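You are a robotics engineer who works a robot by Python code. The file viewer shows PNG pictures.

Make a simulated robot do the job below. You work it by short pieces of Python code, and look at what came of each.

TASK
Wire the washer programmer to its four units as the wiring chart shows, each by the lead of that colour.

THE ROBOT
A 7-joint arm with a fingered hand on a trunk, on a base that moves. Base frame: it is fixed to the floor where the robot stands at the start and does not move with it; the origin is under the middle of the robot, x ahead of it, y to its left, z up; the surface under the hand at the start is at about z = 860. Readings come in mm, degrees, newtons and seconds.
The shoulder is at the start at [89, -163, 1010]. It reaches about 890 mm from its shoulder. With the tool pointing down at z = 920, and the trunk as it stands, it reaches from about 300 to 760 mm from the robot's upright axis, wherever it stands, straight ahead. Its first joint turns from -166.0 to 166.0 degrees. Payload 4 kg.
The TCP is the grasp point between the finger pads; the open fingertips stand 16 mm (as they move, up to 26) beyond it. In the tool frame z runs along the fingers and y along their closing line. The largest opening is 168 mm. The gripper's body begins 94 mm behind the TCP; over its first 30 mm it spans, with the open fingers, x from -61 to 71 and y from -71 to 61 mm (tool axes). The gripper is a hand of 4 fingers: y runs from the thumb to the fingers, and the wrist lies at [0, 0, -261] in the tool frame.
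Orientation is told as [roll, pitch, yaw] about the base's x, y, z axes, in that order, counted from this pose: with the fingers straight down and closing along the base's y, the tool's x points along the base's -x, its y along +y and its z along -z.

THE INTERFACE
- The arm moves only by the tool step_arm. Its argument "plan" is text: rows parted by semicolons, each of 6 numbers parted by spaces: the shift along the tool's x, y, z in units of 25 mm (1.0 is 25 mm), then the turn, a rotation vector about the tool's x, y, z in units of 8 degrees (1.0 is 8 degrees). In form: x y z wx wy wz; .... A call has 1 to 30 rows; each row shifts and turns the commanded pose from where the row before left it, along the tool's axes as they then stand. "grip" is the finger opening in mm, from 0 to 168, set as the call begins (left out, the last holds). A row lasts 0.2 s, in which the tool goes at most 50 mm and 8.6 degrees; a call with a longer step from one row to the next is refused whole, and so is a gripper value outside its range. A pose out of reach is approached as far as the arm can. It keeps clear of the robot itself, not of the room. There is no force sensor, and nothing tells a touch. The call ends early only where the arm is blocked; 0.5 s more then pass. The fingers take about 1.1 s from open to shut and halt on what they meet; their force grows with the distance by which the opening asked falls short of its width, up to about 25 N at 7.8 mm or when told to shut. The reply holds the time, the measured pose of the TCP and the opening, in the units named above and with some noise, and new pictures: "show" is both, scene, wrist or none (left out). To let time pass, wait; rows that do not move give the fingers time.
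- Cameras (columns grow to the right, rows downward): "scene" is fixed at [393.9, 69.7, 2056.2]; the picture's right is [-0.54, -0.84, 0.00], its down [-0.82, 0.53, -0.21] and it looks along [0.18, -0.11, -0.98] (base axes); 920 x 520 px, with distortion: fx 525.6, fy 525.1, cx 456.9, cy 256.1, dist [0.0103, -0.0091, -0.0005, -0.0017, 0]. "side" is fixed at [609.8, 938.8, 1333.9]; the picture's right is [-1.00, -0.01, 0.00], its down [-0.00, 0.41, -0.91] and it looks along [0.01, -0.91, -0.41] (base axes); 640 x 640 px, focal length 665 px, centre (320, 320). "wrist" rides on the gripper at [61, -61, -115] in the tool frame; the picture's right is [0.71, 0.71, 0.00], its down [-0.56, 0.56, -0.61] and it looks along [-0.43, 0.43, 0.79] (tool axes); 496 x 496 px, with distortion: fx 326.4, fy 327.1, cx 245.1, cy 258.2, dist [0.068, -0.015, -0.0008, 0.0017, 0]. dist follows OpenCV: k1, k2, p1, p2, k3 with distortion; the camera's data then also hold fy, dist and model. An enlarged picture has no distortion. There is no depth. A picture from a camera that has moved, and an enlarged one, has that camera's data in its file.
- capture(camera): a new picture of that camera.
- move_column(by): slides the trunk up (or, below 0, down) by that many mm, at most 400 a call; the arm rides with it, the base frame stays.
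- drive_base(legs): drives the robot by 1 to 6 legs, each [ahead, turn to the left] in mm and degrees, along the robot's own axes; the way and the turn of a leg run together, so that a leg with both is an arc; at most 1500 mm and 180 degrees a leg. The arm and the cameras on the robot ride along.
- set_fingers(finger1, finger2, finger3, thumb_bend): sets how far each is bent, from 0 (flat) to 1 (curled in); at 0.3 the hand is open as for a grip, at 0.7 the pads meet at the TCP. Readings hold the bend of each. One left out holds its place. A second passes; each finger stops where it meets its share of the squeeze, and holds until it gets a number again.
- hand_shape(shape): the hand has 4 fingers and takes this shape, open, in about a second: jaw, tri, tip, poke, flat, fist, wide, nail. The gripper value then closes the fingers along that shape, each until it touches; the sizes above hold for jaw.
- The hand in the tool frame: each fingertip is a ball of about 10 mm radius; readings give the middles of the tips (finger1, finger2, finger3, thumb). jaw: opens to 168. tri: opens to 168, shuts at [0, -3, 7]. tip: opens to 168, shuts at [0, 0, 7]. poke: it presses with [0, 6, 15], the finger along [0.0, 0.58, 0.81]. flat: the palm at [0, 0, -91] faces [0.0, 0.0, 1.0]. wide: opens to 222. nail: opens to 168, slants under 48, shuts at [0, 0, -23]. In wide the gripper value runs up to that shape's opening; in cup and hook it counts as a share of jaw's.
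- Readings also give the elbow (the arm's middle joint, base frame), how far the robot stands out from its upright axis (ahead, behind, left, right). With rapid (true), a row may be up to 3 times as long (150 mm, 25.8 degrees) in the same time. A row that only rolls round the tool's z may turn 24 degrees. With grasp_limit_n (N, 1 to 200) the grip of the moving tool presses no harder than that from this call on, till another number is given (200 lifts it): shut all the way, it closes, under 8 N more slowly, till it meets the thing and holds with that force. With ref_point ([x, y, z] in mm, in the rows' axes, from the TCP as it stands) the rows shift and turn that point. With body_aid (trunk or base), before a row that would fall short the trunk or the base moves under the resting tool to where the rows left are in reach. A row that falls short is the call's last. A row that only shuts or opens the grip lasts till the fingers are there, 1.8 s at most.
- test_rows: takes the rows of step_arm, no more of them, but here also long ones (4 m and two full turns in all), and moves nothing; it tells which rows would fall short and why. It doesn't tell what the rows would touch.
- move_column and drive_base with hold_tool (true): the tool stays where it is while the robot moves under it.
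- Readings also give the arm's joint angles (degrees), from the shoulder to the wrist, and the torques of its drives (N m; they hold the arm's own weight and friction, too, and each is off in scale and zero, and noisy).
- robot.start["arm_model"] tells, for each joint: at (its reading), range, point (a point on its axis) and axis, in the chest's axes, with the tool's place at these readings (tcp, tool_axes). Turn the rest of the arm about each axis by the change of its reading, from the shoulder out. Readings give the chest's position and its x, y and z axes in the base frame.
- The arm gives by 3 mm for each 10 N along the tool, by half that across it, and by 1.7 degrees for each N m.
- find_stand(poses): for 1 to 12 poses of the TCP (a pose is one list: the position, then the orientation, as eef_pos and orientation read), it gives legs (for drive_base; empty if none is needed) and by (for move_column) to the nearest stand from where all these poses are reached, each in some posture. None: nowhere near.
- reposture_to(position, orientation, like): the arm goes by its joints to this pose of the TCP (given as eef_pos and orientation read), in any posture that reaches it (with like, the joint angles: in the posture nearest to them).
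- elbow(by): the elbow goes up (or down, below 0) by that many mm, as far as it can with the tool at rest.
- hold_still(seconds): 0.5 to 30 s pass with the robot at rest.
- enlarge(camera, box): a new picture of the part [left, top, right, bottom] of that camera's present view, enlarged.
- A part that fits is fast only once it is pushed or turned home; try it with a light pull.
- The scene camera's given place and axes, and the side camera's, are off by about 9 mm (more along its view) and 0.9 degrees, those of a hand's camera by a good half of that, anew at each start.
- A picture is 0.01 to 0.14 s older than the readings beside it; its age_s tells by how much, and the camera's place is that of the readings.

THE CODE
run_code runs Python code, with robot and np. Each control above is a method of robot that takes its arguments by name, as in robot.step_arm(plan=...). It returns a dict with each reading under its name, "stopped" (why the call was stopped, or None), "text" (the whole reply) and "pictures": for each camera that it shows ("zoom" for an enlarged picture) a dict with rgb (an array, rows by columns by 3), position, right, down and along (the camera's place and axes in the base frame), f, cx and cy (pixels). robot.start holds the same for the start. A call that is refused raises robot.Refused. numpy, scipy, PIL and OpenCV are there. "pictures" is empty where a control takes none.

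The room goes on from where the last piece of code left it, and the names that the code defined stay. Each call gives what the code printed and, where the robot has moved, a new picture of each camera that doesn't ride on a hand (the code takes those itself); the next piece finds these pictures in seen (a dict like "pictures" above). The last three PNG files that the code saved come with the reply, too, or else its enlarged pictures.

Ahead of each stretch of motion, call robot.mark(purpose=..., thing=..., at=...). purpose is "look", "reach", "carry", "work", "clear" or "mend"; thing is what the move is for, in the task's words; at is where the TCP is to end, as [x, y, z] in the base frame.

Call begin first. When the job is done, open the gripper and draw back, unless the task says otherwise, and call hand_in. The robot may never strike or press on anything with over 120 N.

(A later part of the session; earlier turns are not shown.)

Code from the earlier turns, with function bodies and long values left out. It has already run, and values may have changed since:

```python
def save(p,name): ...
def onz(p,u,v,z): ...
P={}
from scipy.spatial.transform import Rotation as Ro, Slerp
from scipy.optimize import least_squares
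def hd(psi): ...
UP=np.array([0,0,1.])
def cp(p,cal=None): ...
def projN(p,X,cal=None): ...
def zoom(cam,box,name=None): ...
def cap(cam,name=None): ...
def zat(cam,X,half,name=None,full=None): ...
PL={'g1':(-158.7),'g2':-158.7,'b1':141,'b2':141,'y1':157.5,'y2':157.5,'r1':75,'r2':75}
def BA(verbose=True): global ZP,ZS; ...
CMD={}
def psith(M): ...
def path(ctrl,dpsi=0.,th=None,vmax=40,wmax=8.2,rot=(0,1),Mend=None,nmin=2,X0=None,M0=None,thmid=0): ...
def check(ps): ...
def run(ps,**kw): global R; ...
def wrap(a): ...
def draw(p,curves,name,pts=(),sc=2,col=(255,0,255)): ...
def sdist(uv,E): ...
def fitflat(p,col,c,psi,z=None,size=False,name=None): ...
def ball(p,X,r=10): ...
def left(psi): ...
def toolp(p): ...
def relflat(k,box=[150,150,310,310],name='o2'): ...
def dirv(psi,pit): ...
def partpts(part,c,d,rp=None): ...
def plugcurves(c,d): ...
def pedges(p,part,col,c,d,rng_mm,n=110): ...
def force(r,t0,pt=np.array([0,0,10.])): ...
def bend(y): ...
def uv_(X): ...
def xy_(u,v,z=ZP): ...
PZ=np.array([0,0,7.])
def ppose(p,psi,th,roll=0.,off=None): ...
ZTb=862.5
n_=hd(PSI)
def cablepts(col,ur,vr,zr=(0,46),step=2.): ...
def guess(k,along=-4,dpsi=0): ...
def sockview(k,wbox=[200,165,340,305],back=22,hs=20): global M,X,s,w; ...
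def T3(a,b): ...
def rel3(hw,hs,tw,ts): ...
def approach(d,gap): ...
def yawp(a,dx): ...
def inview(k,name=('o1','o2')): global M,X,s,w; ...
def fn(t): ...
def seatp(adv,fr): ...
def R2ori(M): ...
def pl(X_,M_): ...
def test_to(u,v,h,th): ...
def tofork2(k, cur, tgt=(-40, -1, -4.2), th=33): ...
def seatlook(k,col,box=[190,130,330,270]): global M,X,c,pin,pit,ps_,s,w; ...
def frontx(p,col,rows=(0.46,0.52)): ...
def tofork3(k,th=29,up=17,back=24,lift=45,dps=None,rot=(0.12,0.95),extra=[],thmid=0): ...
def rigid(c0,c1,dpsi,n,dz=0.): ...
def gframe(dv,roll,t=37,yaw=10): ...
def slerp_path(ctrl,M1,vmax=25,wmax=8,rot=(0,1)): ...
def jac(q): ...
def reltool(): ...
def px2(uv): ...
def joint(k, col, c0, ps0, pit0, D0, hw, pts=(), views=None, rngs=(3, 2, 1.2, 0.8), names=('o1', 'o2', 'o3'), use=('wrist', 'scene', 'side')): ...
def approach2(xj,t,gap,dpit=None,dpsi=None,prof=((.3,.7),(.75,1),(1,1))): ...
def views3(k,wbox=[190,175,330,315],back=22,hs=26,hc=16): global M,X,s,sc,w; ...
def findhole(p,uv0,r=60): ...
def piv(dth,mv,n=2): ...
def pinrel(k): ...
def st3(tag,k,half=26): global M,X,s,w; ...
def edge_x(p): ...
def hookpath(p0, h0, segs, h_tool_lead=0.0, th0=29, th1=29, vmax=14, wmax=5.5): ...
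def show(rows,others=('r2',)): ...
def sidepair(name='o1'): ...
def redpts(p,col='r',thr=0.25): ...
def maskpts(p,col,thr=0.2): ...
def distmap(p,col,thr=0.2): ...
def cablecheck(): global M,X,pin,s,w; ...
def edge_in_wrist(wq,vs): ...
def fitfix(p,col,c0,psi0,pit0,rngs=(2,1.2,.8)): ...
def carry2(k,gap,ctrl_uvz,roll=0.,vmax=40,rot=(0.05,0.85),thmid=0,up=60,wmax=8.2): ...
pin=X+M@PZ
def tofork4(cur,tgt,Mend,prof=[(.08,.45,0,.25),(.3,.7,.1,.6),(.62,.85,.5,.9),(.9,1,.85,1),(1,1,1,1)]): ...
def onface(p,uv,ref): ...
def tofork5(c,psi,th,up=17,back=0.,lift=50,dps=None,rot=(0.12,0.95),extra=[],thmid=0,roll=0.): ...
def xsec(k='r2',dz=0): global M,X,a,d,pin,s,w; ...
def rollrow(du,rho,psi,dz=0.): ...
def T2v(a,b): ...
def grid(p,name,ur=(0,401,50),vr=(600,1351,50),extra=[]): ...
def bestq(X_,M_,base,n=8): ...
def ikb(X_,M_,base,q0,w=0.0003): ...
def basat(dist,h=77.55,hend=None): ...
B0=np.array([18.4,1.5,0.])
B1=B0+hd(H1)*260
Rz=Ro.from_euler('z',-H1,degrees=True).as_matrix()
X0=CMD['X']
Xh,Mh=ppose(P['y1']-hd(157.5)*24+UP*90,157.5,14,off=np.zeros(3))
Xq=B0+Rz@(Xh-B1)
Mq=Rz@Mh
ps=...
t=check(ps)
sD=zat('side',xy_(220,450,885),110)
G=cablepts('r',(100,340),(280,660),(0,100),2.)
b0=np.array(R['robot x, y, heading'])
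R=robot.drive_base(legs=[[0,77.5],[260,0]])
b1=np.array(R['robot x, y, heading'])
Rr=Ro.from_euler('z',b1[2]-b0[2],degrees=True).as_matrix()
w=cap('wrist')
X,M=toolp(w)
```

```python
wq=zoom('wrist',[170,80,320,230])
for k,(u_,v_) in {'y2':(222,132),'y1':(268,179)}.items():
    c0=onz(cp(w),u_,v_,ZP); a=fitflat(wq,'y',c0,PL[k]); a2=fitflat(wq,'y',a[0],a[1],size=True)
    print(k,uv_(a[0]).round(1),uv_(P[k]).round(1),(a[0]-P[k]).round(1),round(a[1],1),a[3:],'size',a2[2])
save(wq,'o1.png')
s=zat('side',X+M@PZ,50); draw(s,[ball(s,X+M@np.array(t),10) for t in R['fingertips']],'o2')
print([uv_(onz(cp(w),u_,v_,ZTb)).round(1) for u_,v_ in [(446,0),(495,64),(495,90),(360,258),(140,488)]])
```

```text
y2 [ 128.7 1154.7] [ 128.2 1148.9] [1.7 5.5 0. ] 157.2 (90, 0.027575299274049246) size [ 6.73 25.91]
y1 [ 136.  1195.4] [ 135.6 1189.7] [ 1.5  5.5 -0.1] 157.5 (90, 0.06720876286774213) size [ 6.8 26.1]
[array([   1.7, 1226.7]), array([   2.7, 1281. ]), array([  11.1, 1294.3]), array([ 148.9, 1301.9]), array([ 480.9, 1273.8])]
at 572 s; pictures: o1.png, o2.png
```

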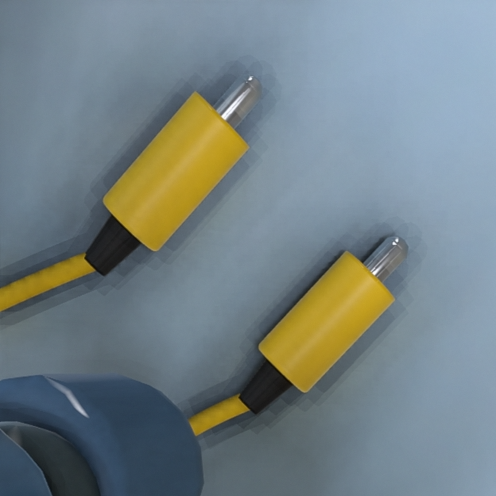

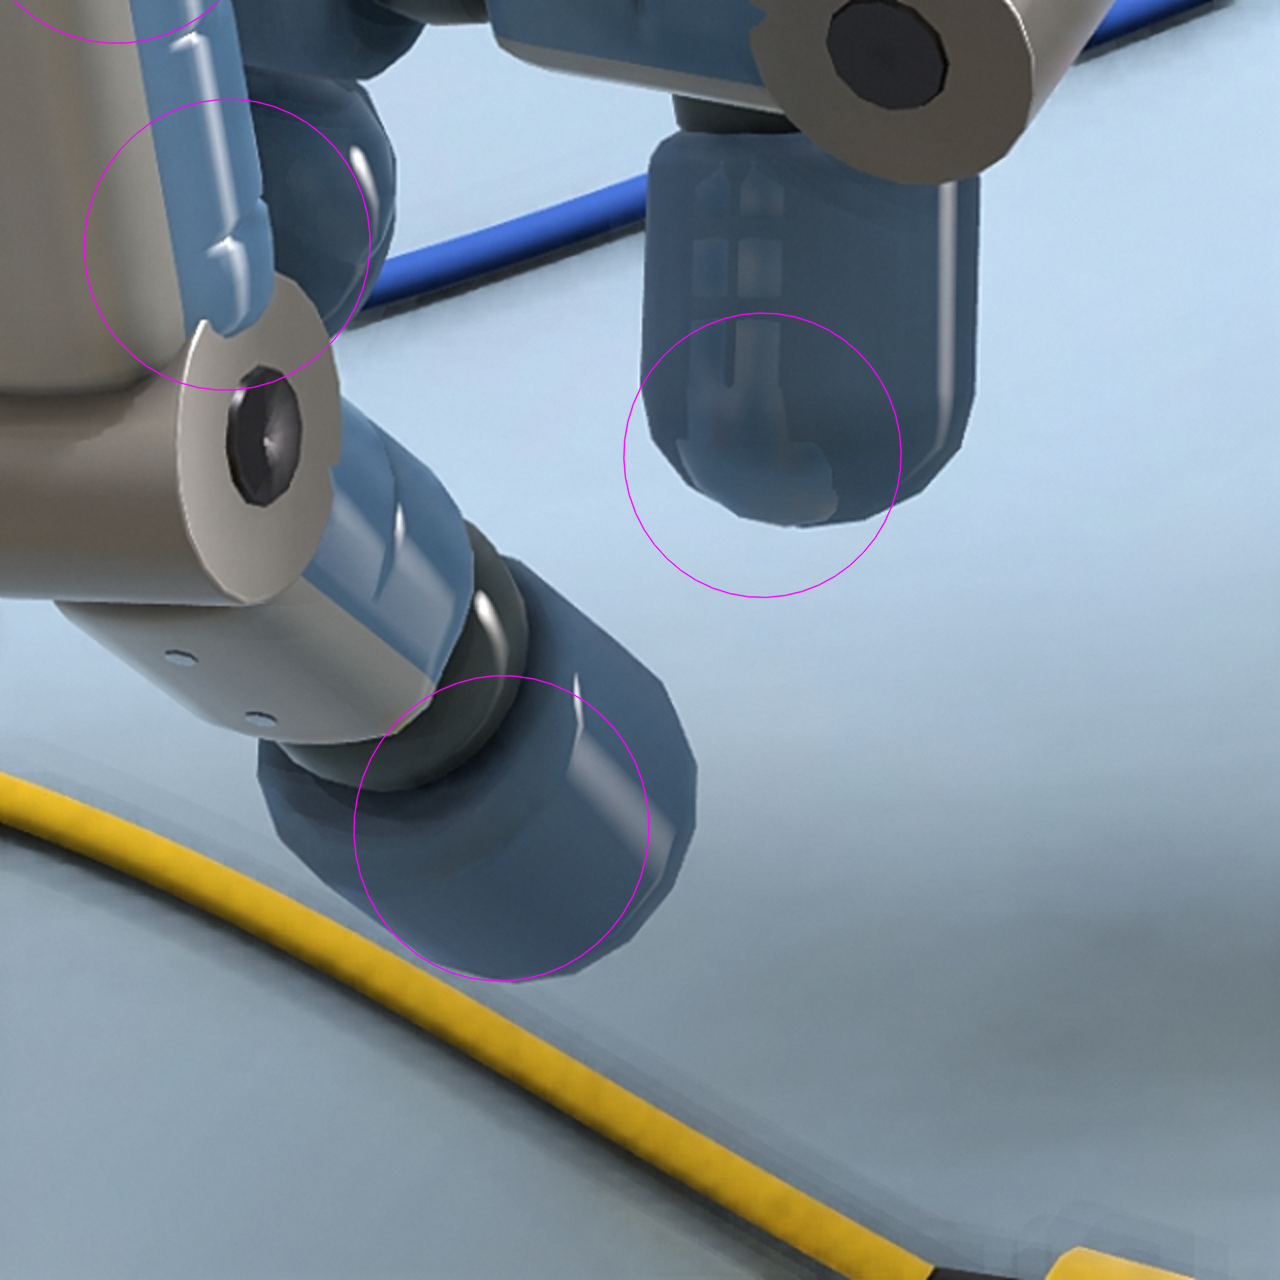

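```python
PF={k:P[k].copy() for k in P}
for k in('y1','y2'): P[k]=P[k]+np.array([1.6,5.5,0]); P[k][2]=ZP; PL[k]=157.5
OFF=CMD['X']-X
Xe,Me=ppose(P['y1']-hd(157.5)*24+UP*19,157.5,20)
ps=path([Xe+UP*35,Xe],dpsi=wrap(157.5-psith(CMD['M'])[0]),th=20,vmax=25,rot=(0.2,1),Mend=Me)
t=check(ps); print(t)
if t.startswith('every'):
    R=robot.set_fingers(finger2=bend(11),thumb_bend=bend(11.3))
    run(ps); print(R['fingertips'])
    a,d=relflat('y1',box=[170,130,330,290]); w=cap('wrist'); X,M=toolp(w); print('OFF',CMD['X']-X,psith(M))
    s=zat('side',X+M@PZ,50); draw(s,[ball(s,X+M@np.array(t)-(a[0]-PF['y1']),12.25) for t in R['fingertips'][1::2]],'o1')
```

```text
every row is in reach
fingertips at the last pose, as now bent (base frame): [[673.0, 451.0, 936.0], [641.0, 487.0, 888.0], [663.0, 455.0, 909.0], [625.0, 447.0, 888.0]]
t 573.9 pos [634.7, 467.5, 896.1] err [-0.79, 7.03, -3.32] [0.39, -0.05, 0.86] q [78.1, -8.4, 57.2, 55.3, -63.5, 78.8, 0.8] stopped None
[[-24.2, 0.0, -52.8], [-0.4, 12.5, 7.3], [-24.1, -0.3, -24.7], [-0.4, -11.7, 6.5]]
y1 [612.85 473.99 869.27] 157.6 (90, 0.06894359715653003) pinch rel: along -22.6 left -0.6 up 21.8 psi tool 158.3 tcp [636.13 465.02 897.66]
OFF [-0.64 -4.55  1.76] (np.float64(158.31303752628446), np.float64(19.951657791033092))
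at 574 s; pictures: scene, side, o2.png, o1.png
```

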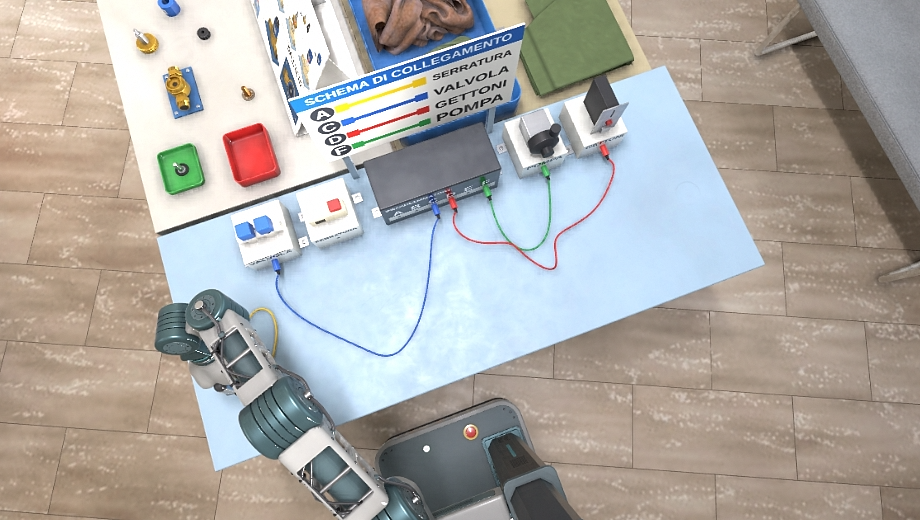

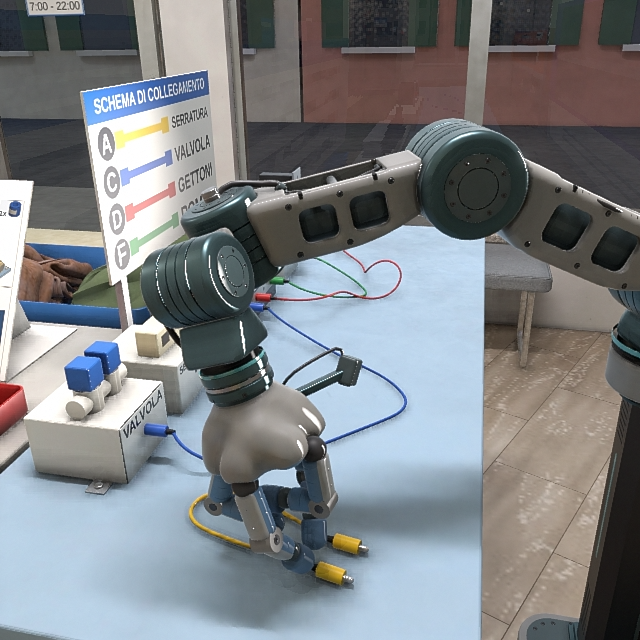

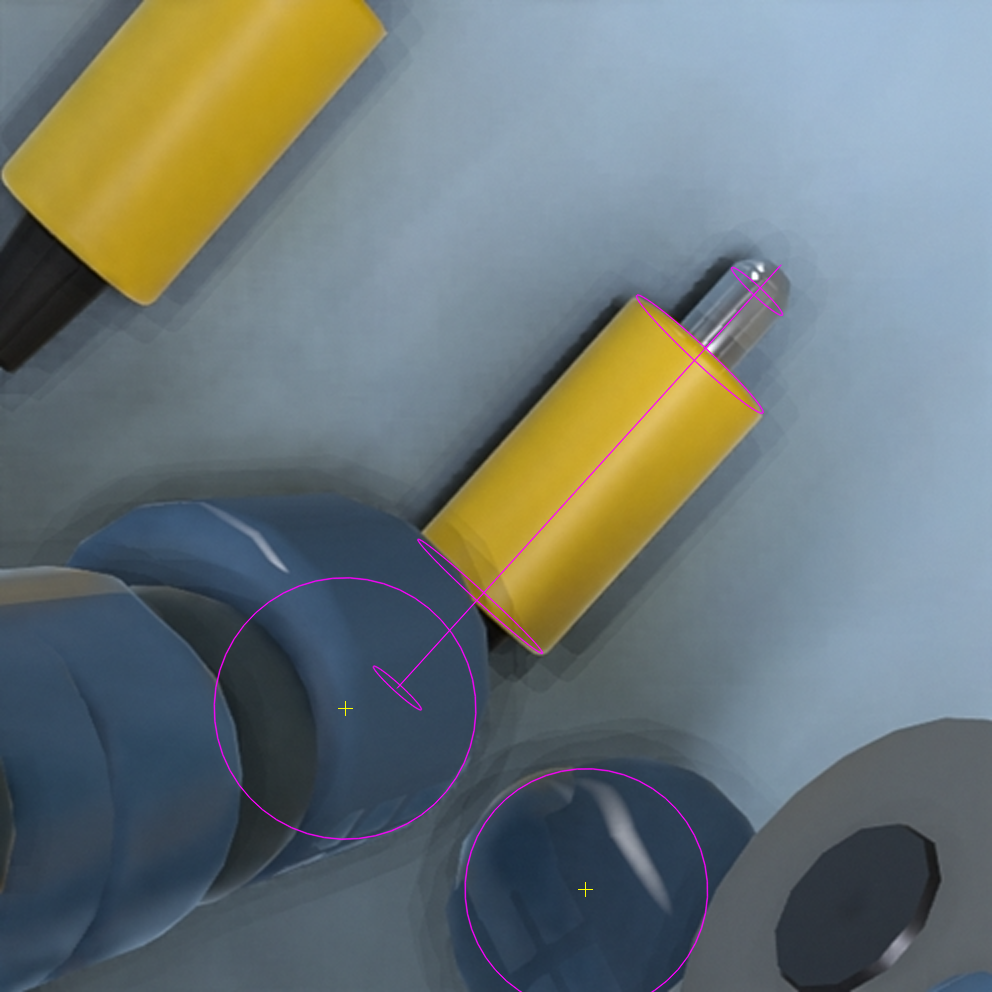

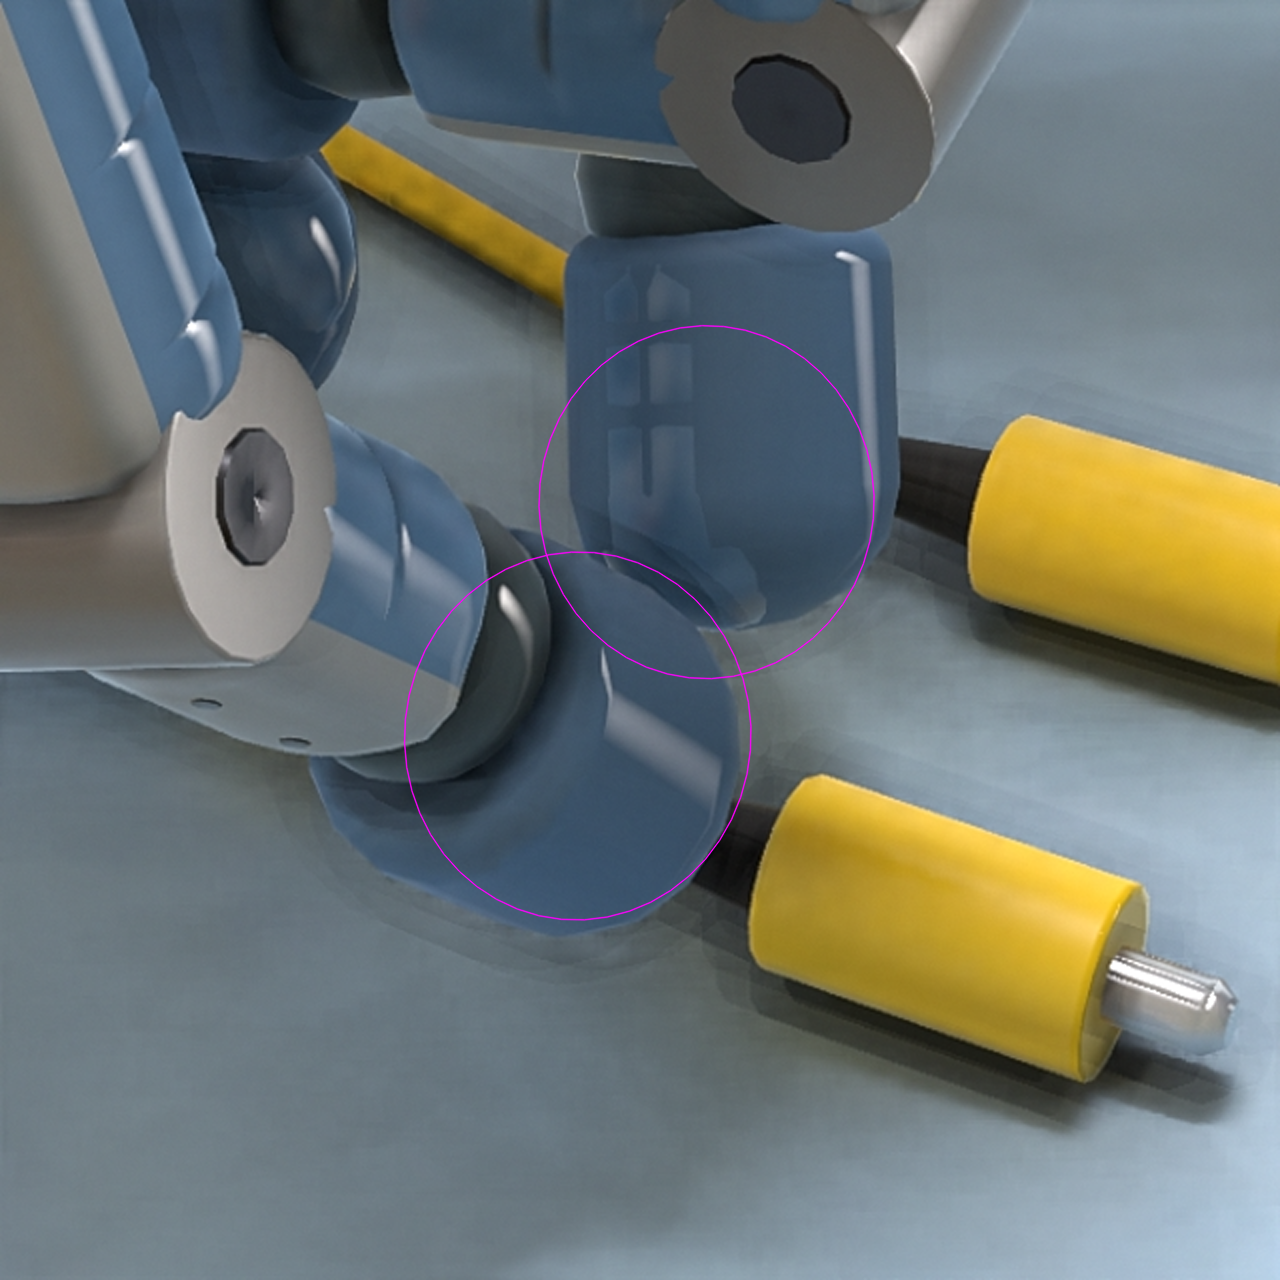

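```python
def avgpose(n=6):
    o=[toolp(cap('wrist')) for i in range(n)]; Xs=np.array([x for x,_ in o]); return Xs.mean(0),Ro.from_matrix([m for _,m in o]).mean().as_matrix(),Xs.std(0)
print(avgpose(), R['eef_pos'], R['chest position'])
wq=zoom('wrist',[150,80,330,260]); X,M=toolp(wq)
for dz in(-2,0,2):
    o=[]
    for k in('y1','y2'):
        c0=onz(cp(wq),*projN(wq,P[k]-np.array([.9,2.3,0]))[0],ZP+dz); a=fitflat(wq,'y',c0,157.5,z=ZP+dz); a2=fitflat(wq,'y',a[0],a[1],z=ZP+dz,size=True); o.append(a2)
    print(dz,o[0][2],o[1][2],'dist %.2f'%np.linalg.norm(o[0][0]-o[1][0]),(o[0][0]-PF['y1']).round(1))
print('fixed',np.linalg.norm(PF['y1']-PF['y2']))
```

```text
(array([636.13, 465.02, 897.66]), array([[-0.87,  0.37, -0.31],
       [ 0.34,  0.93,  0.13],
       [ 0.34,  0.01, -0.94]]), array([0., 0., 0.])) [634.7, 467.5, 896.1] [70.9, 244.0, 1090.6]
-2 [ 6.89 26.23] [ 6.82 26.34] dist 42.07 [ 1.1  3.9 -2.1]
0 [ 6.82 25.89] [ 6.74 25.99] dist 41.51 [ 0.8  3.1 -0.1]
2 [ 6.74 25.54] [ 6.65 25.63] dist 40.94 [0.5 2.3 1.9]
fixed 41.49415492119433
at 574 s; pictures: 1850_zoom.png
```

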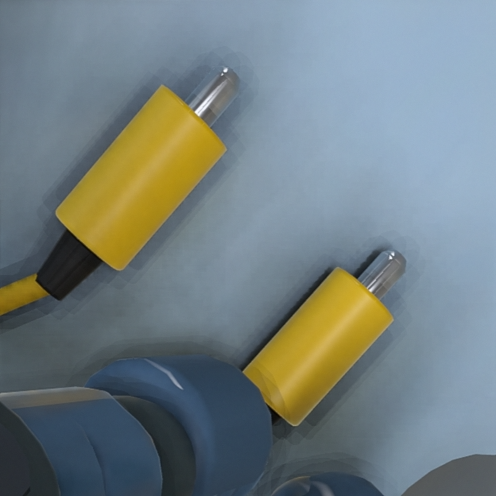

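```python
X,M=toolp(cap('wrist')); OFF=CMD['X']-X; P['y1']=a[0].copy() if False else fitflat(wq,'y',P['y1']-np.array([.9,2.3,0]),157.5)[0]
h0=157.6; p0=P['y1']-hd(h0)*22+left(h0)*0.3; p0[2]=ZP+6.0
hc=h0-0.8
rows=[ppose(p0+UP*8,hc,20),ppose(p0+UP*2,hc,20),ppose(p0,hc,20)]
def hook2(p0,h0,segs,dpsi_tool=-0.8,lead=8,th0=20,th1=24,vmax=14,wmax=5.5):
    out=[]
    for X_,M_ in hookpath(p0,h0,segs,h_tool_lead=lead,th0=th0,th1=th1,vmax=vmax,wmax=wmax):
        pc=X_+M_@PZ; Mn=Ro.from_euler('z',dpsi_tool,degrees=True).as_matrix()@M_; out.append((pc-Mn@PZ,Mn))
    return out
rows2=hook2(p0,h0,[(15,0),(60,10),(56,0)])
show(rows+rows2,others=('y2',)); t=check(rows+rows2); print(t)
if t.startswith('every'):
    robot.mark(purpose='work',thing='slide the yellow lead plug to the table edge',at=(rows2[-1][0]-OFF).round().tolist())
    TQb=np.array(R['joint torques'])
    run(rows+rows2); print(R['fingertips'],force(R,TQb))
    guess('y1',along=-18.5); a,d=relflat('y1',box=[170,130,330,290]); print(uv_(a[0]))
    X,M=toolp(cap('wrist')); print('OFF',CMD['X']-X); s=zat('side',X+M@PZ,50); save(s,'o1.png')
```

```text
[ 157.3 1188.8] 156.8 kn [ 246. 1172.] 38.0 [('y2', 29)]
[ 157.3 1188.8] 156.8 kn [ 246. 1172.] 32.0 [('y2', 29)]
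[ 157.3 1188.8] 156.8 kn [ 246. 1172.] 30.0 [('y2', 29)]
[ 150.8 1189.9] 156.9 kn [ 239. 1173.] 29.6 [('y2', 27)]
[ 137.9 1192.2] 158.9 kn [ 227. 1179.] 29.0 [('y2', 27)]
[ 124.9 1194. ] 161.1 kn [ 215. 1184.] 28.4 [('y2', 27)]
[ 111.9 1195.3] 163.3 kn [ 202. 1189.] 27.8 [('y2', 26)]
[  98.8 1196.2] 165.5 kn [ 190. 1193.] 27.1 [('y2', 28)]
[  85.7 1196.5] 166.8 kn [ 177. 1195.] 26.5 [('y2', 34)]
[  72.6 1196.5] 166.8 kn [ 164. 1195.] 25.9 [('y2', 44)]
[  59.5 1196.5] 166.8 kn [ 151. 1195.] 25.2 [('y2', 55)]
[  46.4 1196.5] 166.8 kn [ 138. 1195.] 24.6 [('y2', 66)]
[  33.3 1196.5] 166.8 kn [ 125. 1195.] 23.9 [('y2', 78)]
[  26.8 1196.5] 166.8 kn [ 118. 1195.] 23.6 [('y2', 85)]
every row is in reach
fingertips at the last pose, as now bent (base frame): [[551.0, 490.0, 917.0], [509.0, 512.0, 872.0], [540.0, 493.0, 891.0], [503.0, 489.0, 872.0]]
t 577.2 pos [508.7, 500.0, 879.4] err [-0.77, 4.25, -4.03] [0.02, -0.31, 0.66] q [115.7, -65.0, 59.8, 55.9, -65.9, 73.6, 11.7] stopped None
[[-24.2, 0.0, -52.8], [-0.4, 12.5, 7.3], [-24.1, -0.3, -24.7], [-0.4, -11.7, 6.5]] [ 0.8  0.2 -0.8]
y1 [488.98 504.67 869.27] 170.8 (81, 0.08941015478969827) pinch rel: along -19.0 left 0.7 up 4.8 psi tool 167.6 tcp [510.43 500.35 880.45]
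[   8.06 1196.18]
OFF [-0.96 -4.6   2.97]
at 577 s; pictures: scene, side, o2.png, o1.png
```

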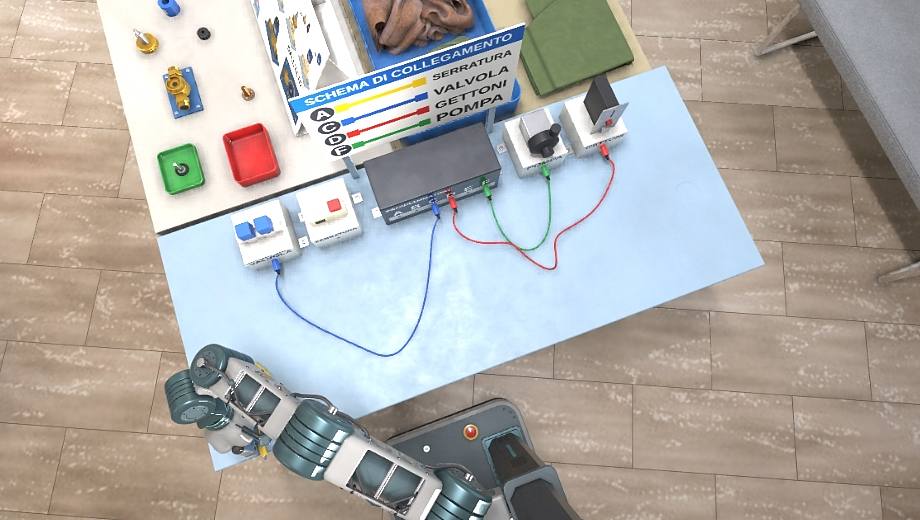

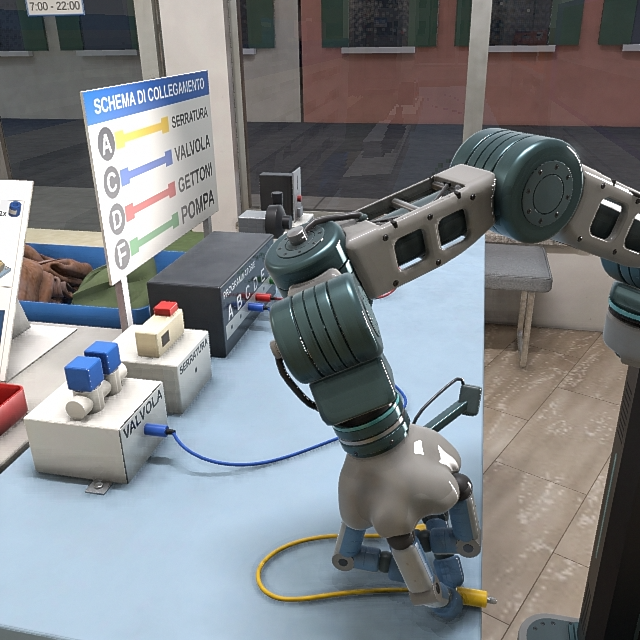

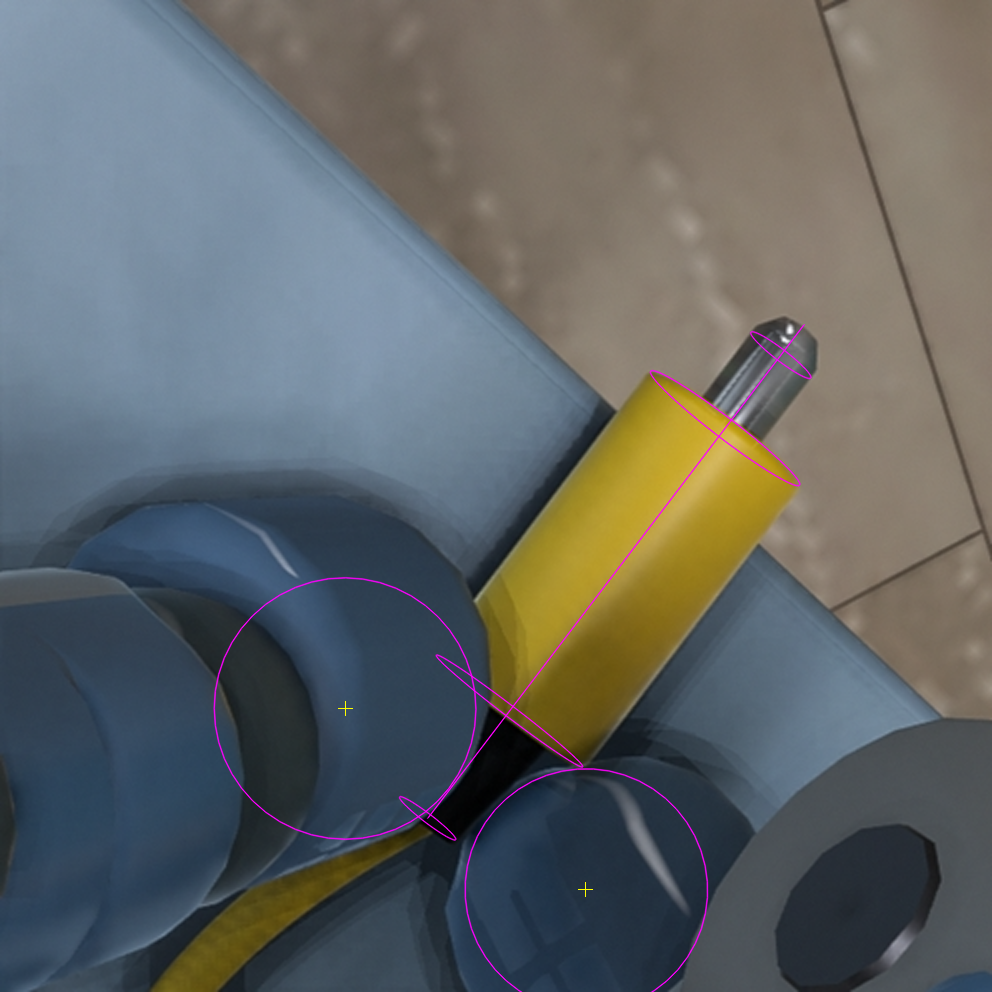

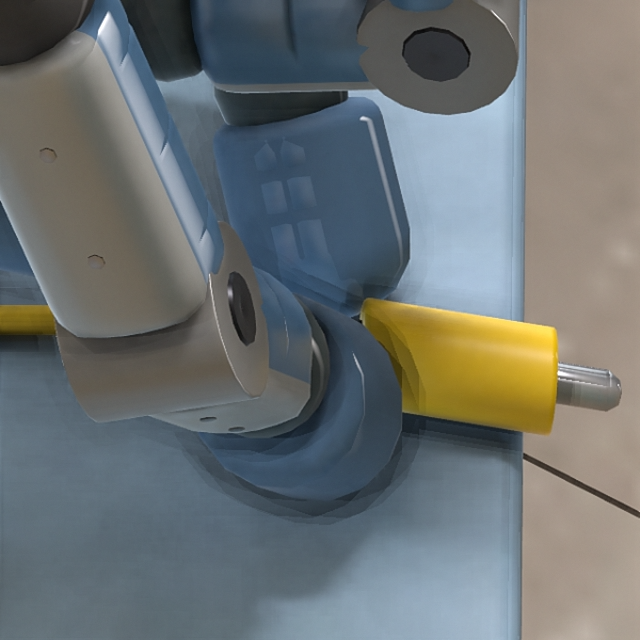

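```python
wq=zoom('wrist',[170,130,330,290]); print(edge_in_wrist(wq,[1160,1170,1180,1212,1218]))
P['y1']=a[0].copy(); PL['y1']=a[1]
c,ps_,pit=a[0],a[1],0.
sS=zat('scene',xy_(80,1170,870),60); w=cap('wrist'); save(w,'o3.png'); grid(sS,'o1')
s=zat('side',a[0],50); b=fitflat(s,'y',a[0]-np.array([.8,3,0]),a[1],name='o2'); print(uv_(b[0]),b[1:])
```

```text
[np.float64(-1.1), np.float64(-1.1), np.float64(-1.1), np.float64(-1.0), np.float64(-1.05)]
[   8.75 1191.06] (np.float64(167.1444239916576), array([ 6.75, 25.6 ]), 73, 0.10272885356719996)
at 577 s; pictures: o3.png, o1.png, o2.png
```

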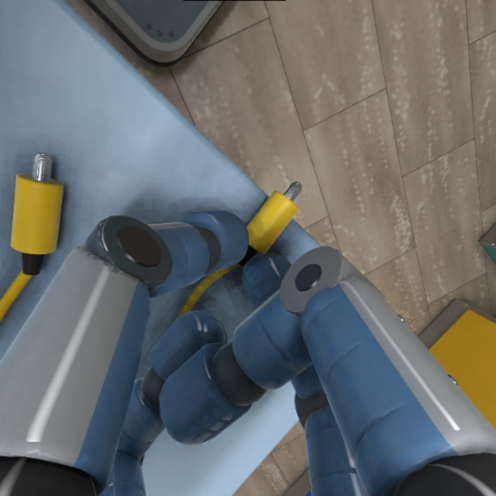

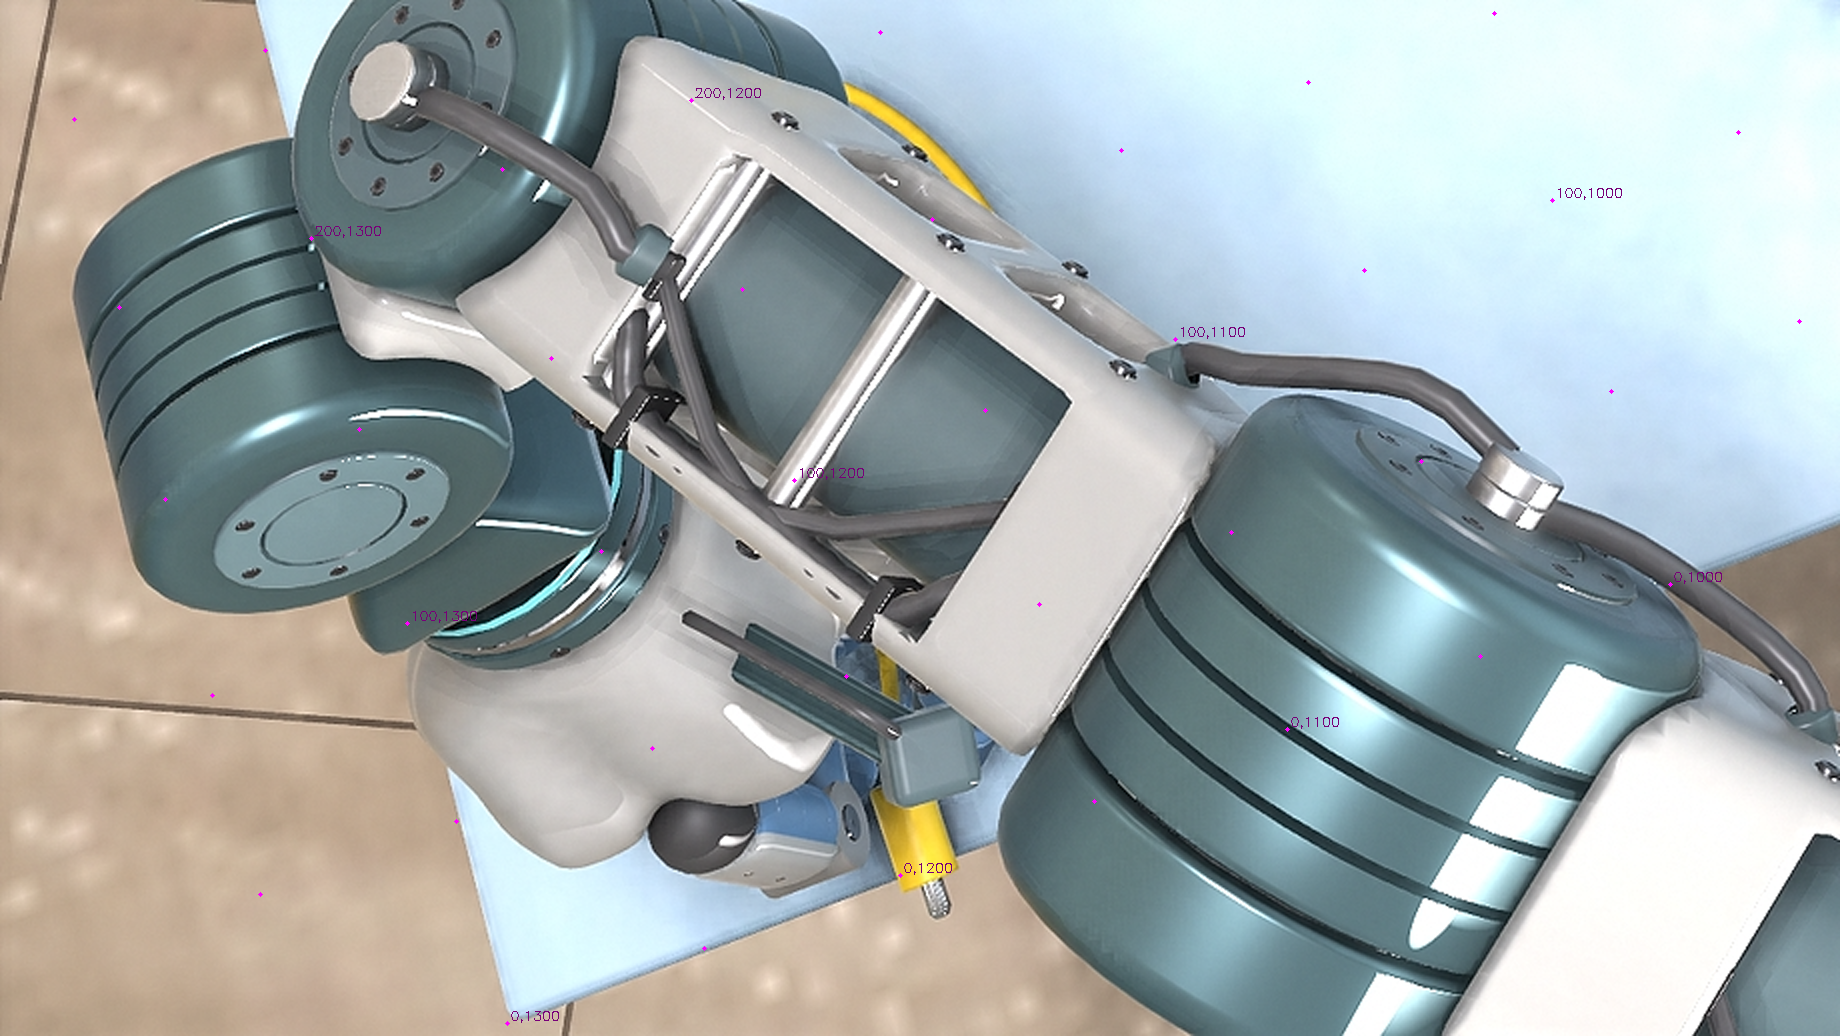

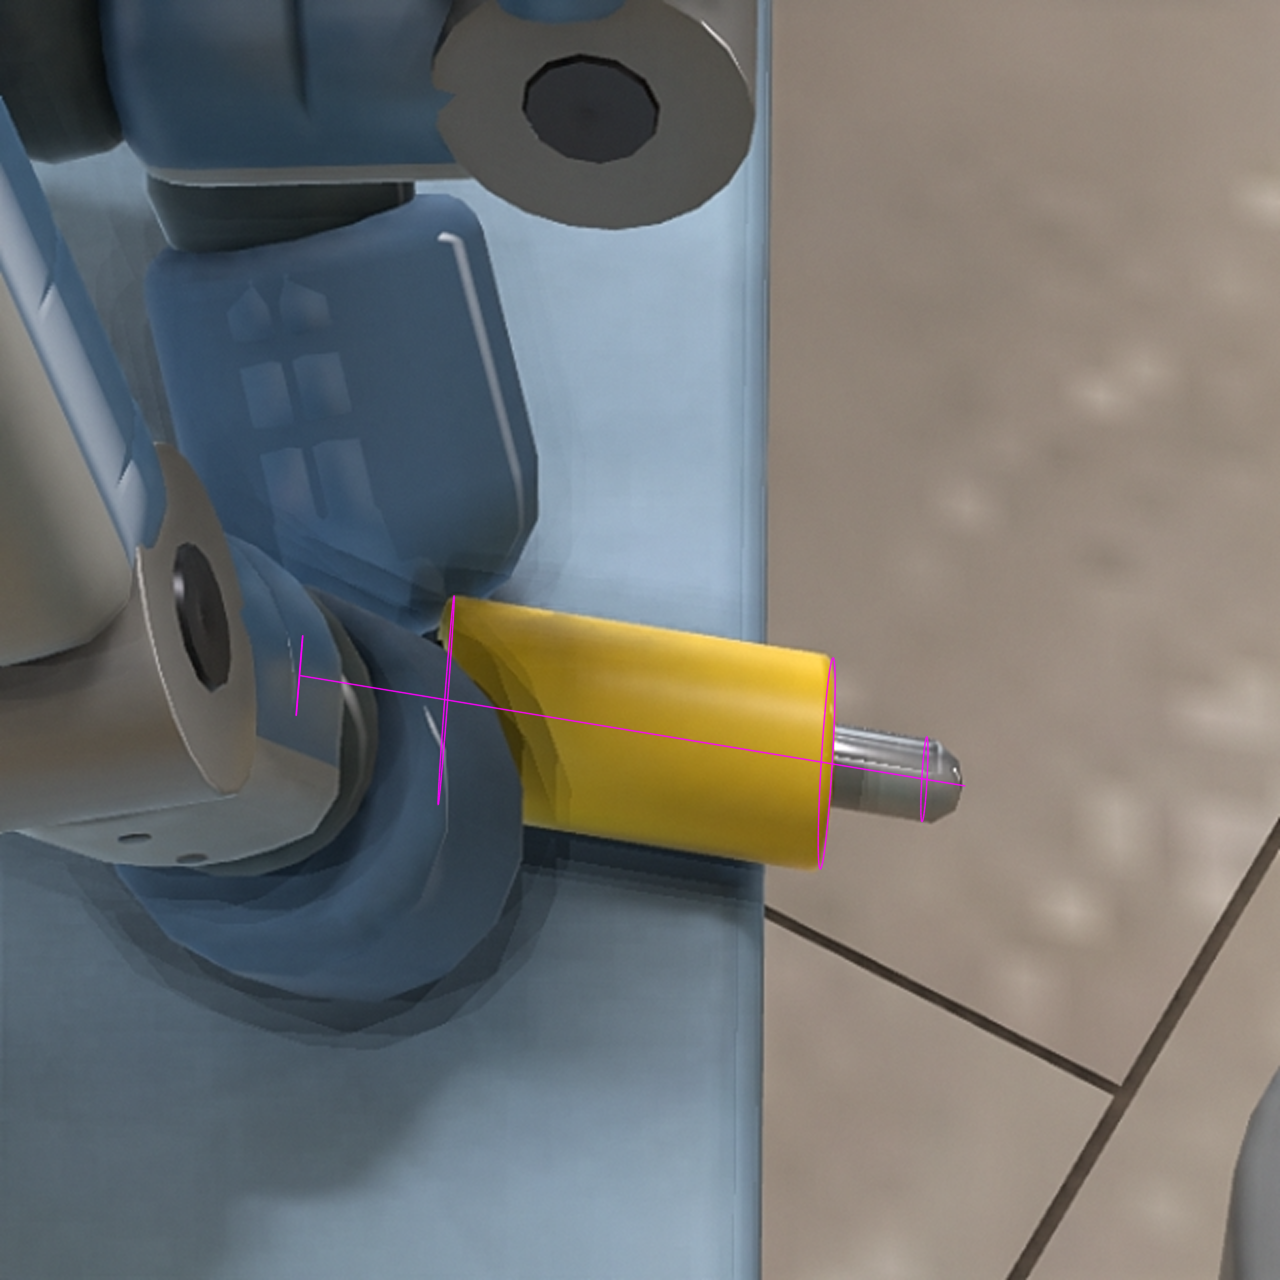

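```python
rows=[(CMD['X']-n_*a_+UP*.2,CMD['M']) for a_ in (5,11,16,18)]
t=check(rows); print(t.split('\n')[0])
run(rows)
DW=np.array([0.,0,0])
def lookj(col,c0,psi0,pit0,D0,box=[190,130,330,270],half=30,rngs=(4,3,2,1.2,.8),wD=.05):
    # plug in wrist frame; side sees it shifted by -D (only the part across the side view matters)
    global X,M,w,s,c,ps_,pit,pin,DW
    w=zoom('wrist',box); X,M=toolp(w); pin=X+M@PZ; s=zat('side',c0-D0,half)
    x=np.r_[c0,psi0,pit0,D0]; x0=x.copy(); sh=lambda p,x: -x[5:8] if p['cam']=='side' else 0
    for rg in rngs:
        EE=[(p,part)+pedges(p,part,col,x[:3]+sh(p,x),dirv(x[3],x[4]),rg if part=='body' else min(rg,1.5)) for p in (w,s) for part in('body','boot')]
        def f(x):
            d=dirv(x[3],x[4])
            return np.concatenate([sdist(projN(p,partpts(part,x[:3]+sh(p,x),d)),E)/sc*(0.7 if part=='boot' else 1) for p,part,E,sc in EE if len(E)]+[(x-x0)*[.02,.02,.02,.005,.005,wD,wD,wD]])
        sol=least_squares(f,x,loss='cauchy',f_scale=0.3*rg/1.2,x_scale=[1,1,1,3,3,1,1,1]); x=sol.x
    c,ps_,pit,DW=x[:3],x[3],x[4],x[5:8]; dv=dirv(ps_,pit); d=pin-c; al=d@dv; pr=d-al*dv
    draw(w,plugcurves(c,dv),'o1'); draw(s,plugcurves(c-DW,dv),'o2')
    print([(p['cam'],part,len(E)) for p,part,E,sc in EE],'res %.3f'%np.median(np.abs(sol.fun)),'D',DW.round(1))
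    print('uv',uv_(c).round(1),'z %.1f'%(c[2]-ZTb),'psi %.1f pit %.1f'%(ps_,pit),'pinch along %.1f left %.1f up %.1f'%(al,pr@left(ps_),pr@np.cross(dv,left(ps_))),'pinch uv',uv_(pin).round(1),'z %.1f'%(pin[2]-ZTb),R['fingertips'][1],R['fingertips'][3])
D0=a[0]-b[0]; print(D0)
lookj('y',a[0]-n_*18,169,-3,D0,wD=1.5)
```

```text
every row is in reach
t 578.3 pos [491.5, 503.2, 878.8] err [-0.39, 3.58, -4.83] [0.04, -0.22, 0.76] q [119.6, -70.9, 59.4, 56.5, -64.9, 72.9, 12.4] stopped None
[0.44 5.15 0.  ]
[('wrist', 'body', 96), ('wrist', 'boot', 18), ('side', 'body', 85), ('side', 'boot', 1)] res 0.067 D [ 0.9  5.1 -0. ]
uv [  -8.3 1194.6] z 4.4 psi 171.6 pit -8.1 pinch along -19.5 left 0.2 up 4.0 pinch uv [  10.4 1195.7] z 11.1 [-0.4, 12.5, 7.3] [-0.4, -11.7, 6.5]
at 578 s; pictures: scene, side, o1.png, o2.png
```

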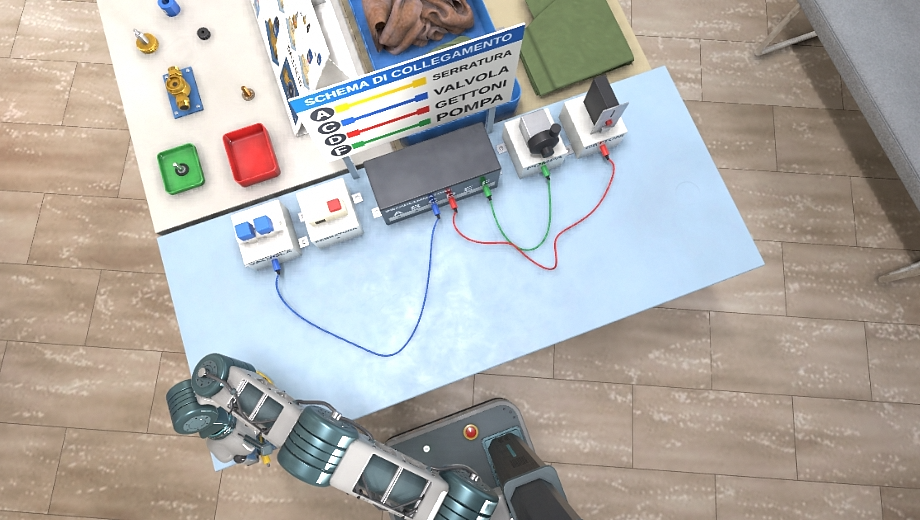

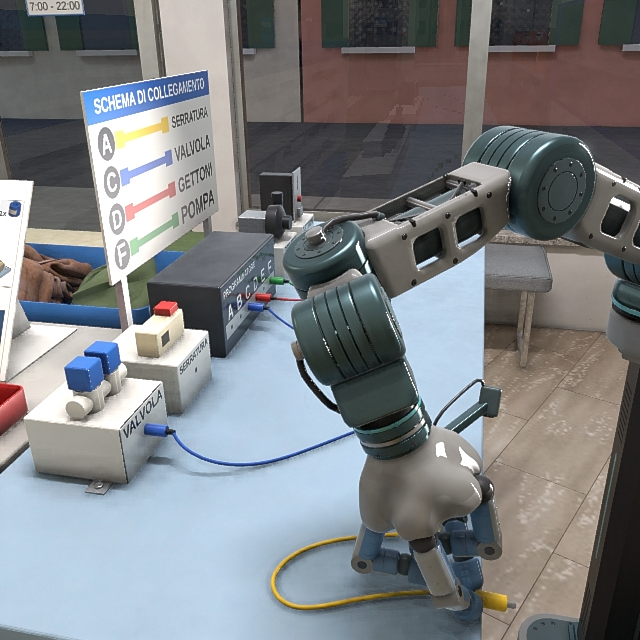

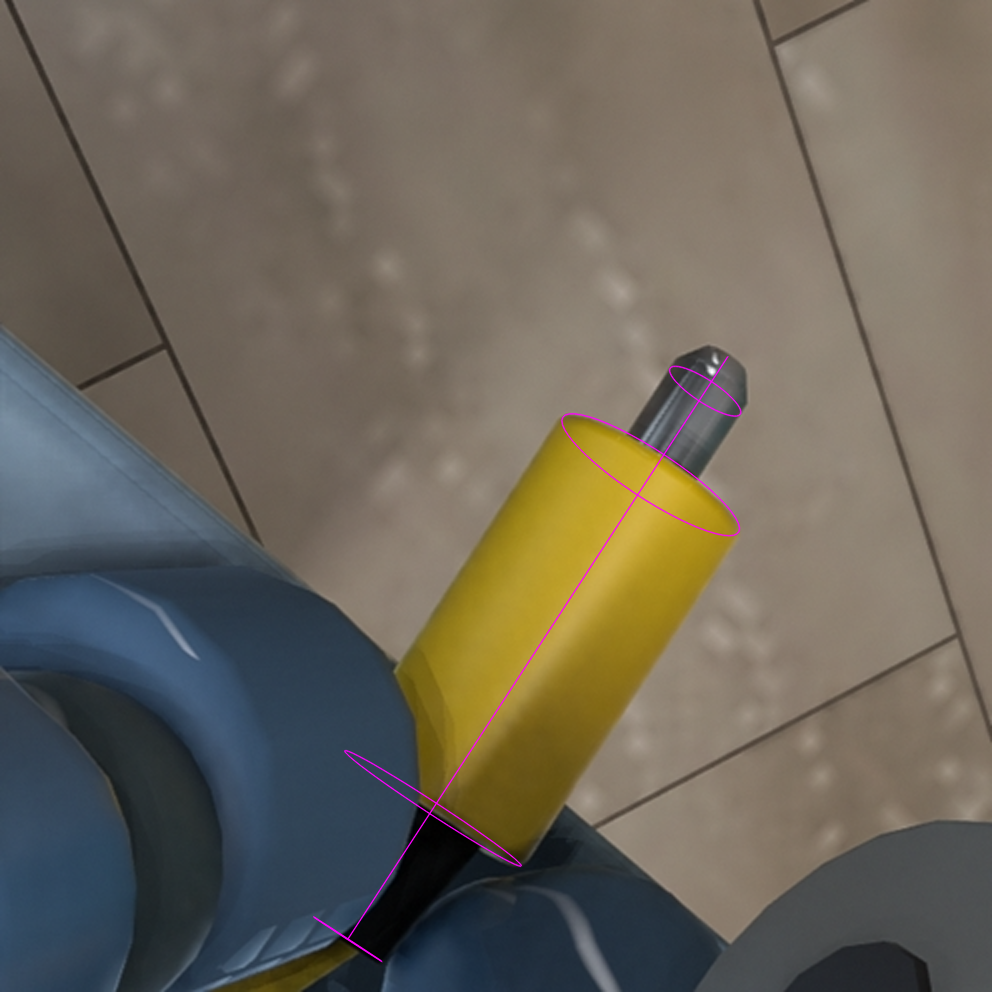

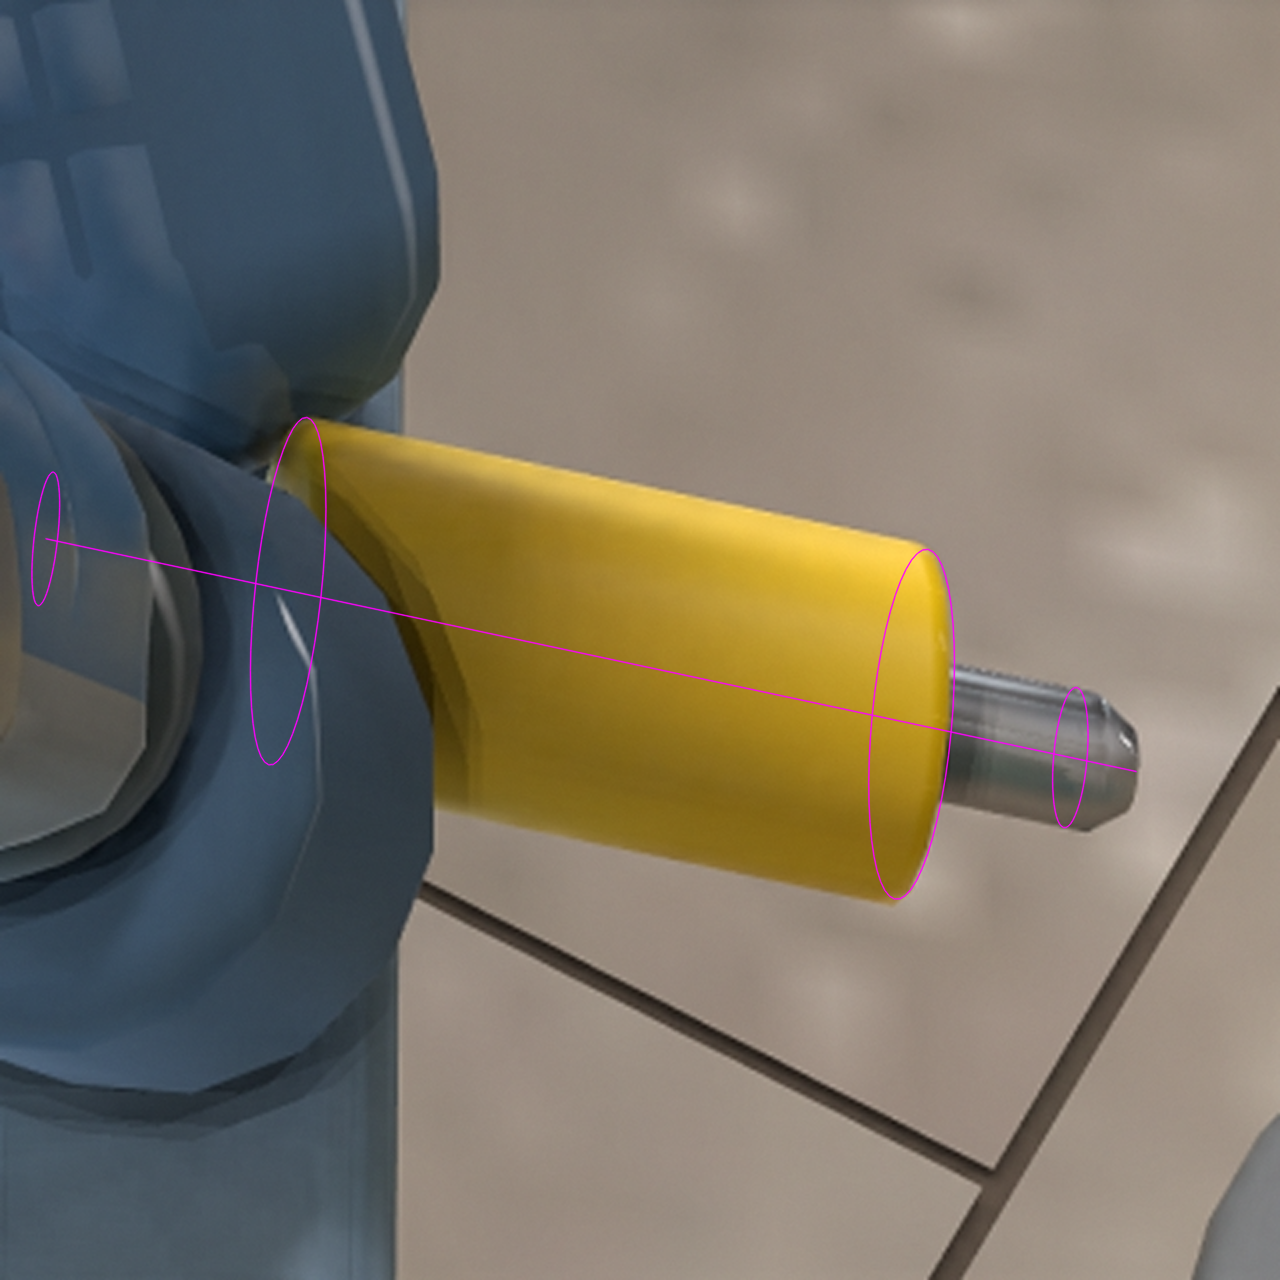

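```python
robot.mark(purpose='reach',thing='yellow lead plug',at=(c-n_*2+UP*8).round().tolist())
R=robot.set_fingers(finger2=bend(20),thumb_bend=bend(20))
lookj('y',c,ps_,pit,DW,wD=1.5)
```

```text
[('wrist', 'body', 110), ('wrist', 'boot', 18), ('side', 'body', 86), ('side', 'boot', 15)] res 0.080 D [0.4 5.  1.8]
uv [  -6.1 1191.8] z 6.9 psi 182.6 pit -5.3 pinch along -16.7 left 0.4 up 3.4 pinch uv [   9.8 1195.6] z 11.8 [-0.1, 19.4, 6.8] [-0.1, -19.9, 6.9]
at 579 s; pictures: scene, side, o1.png, o2.png
```

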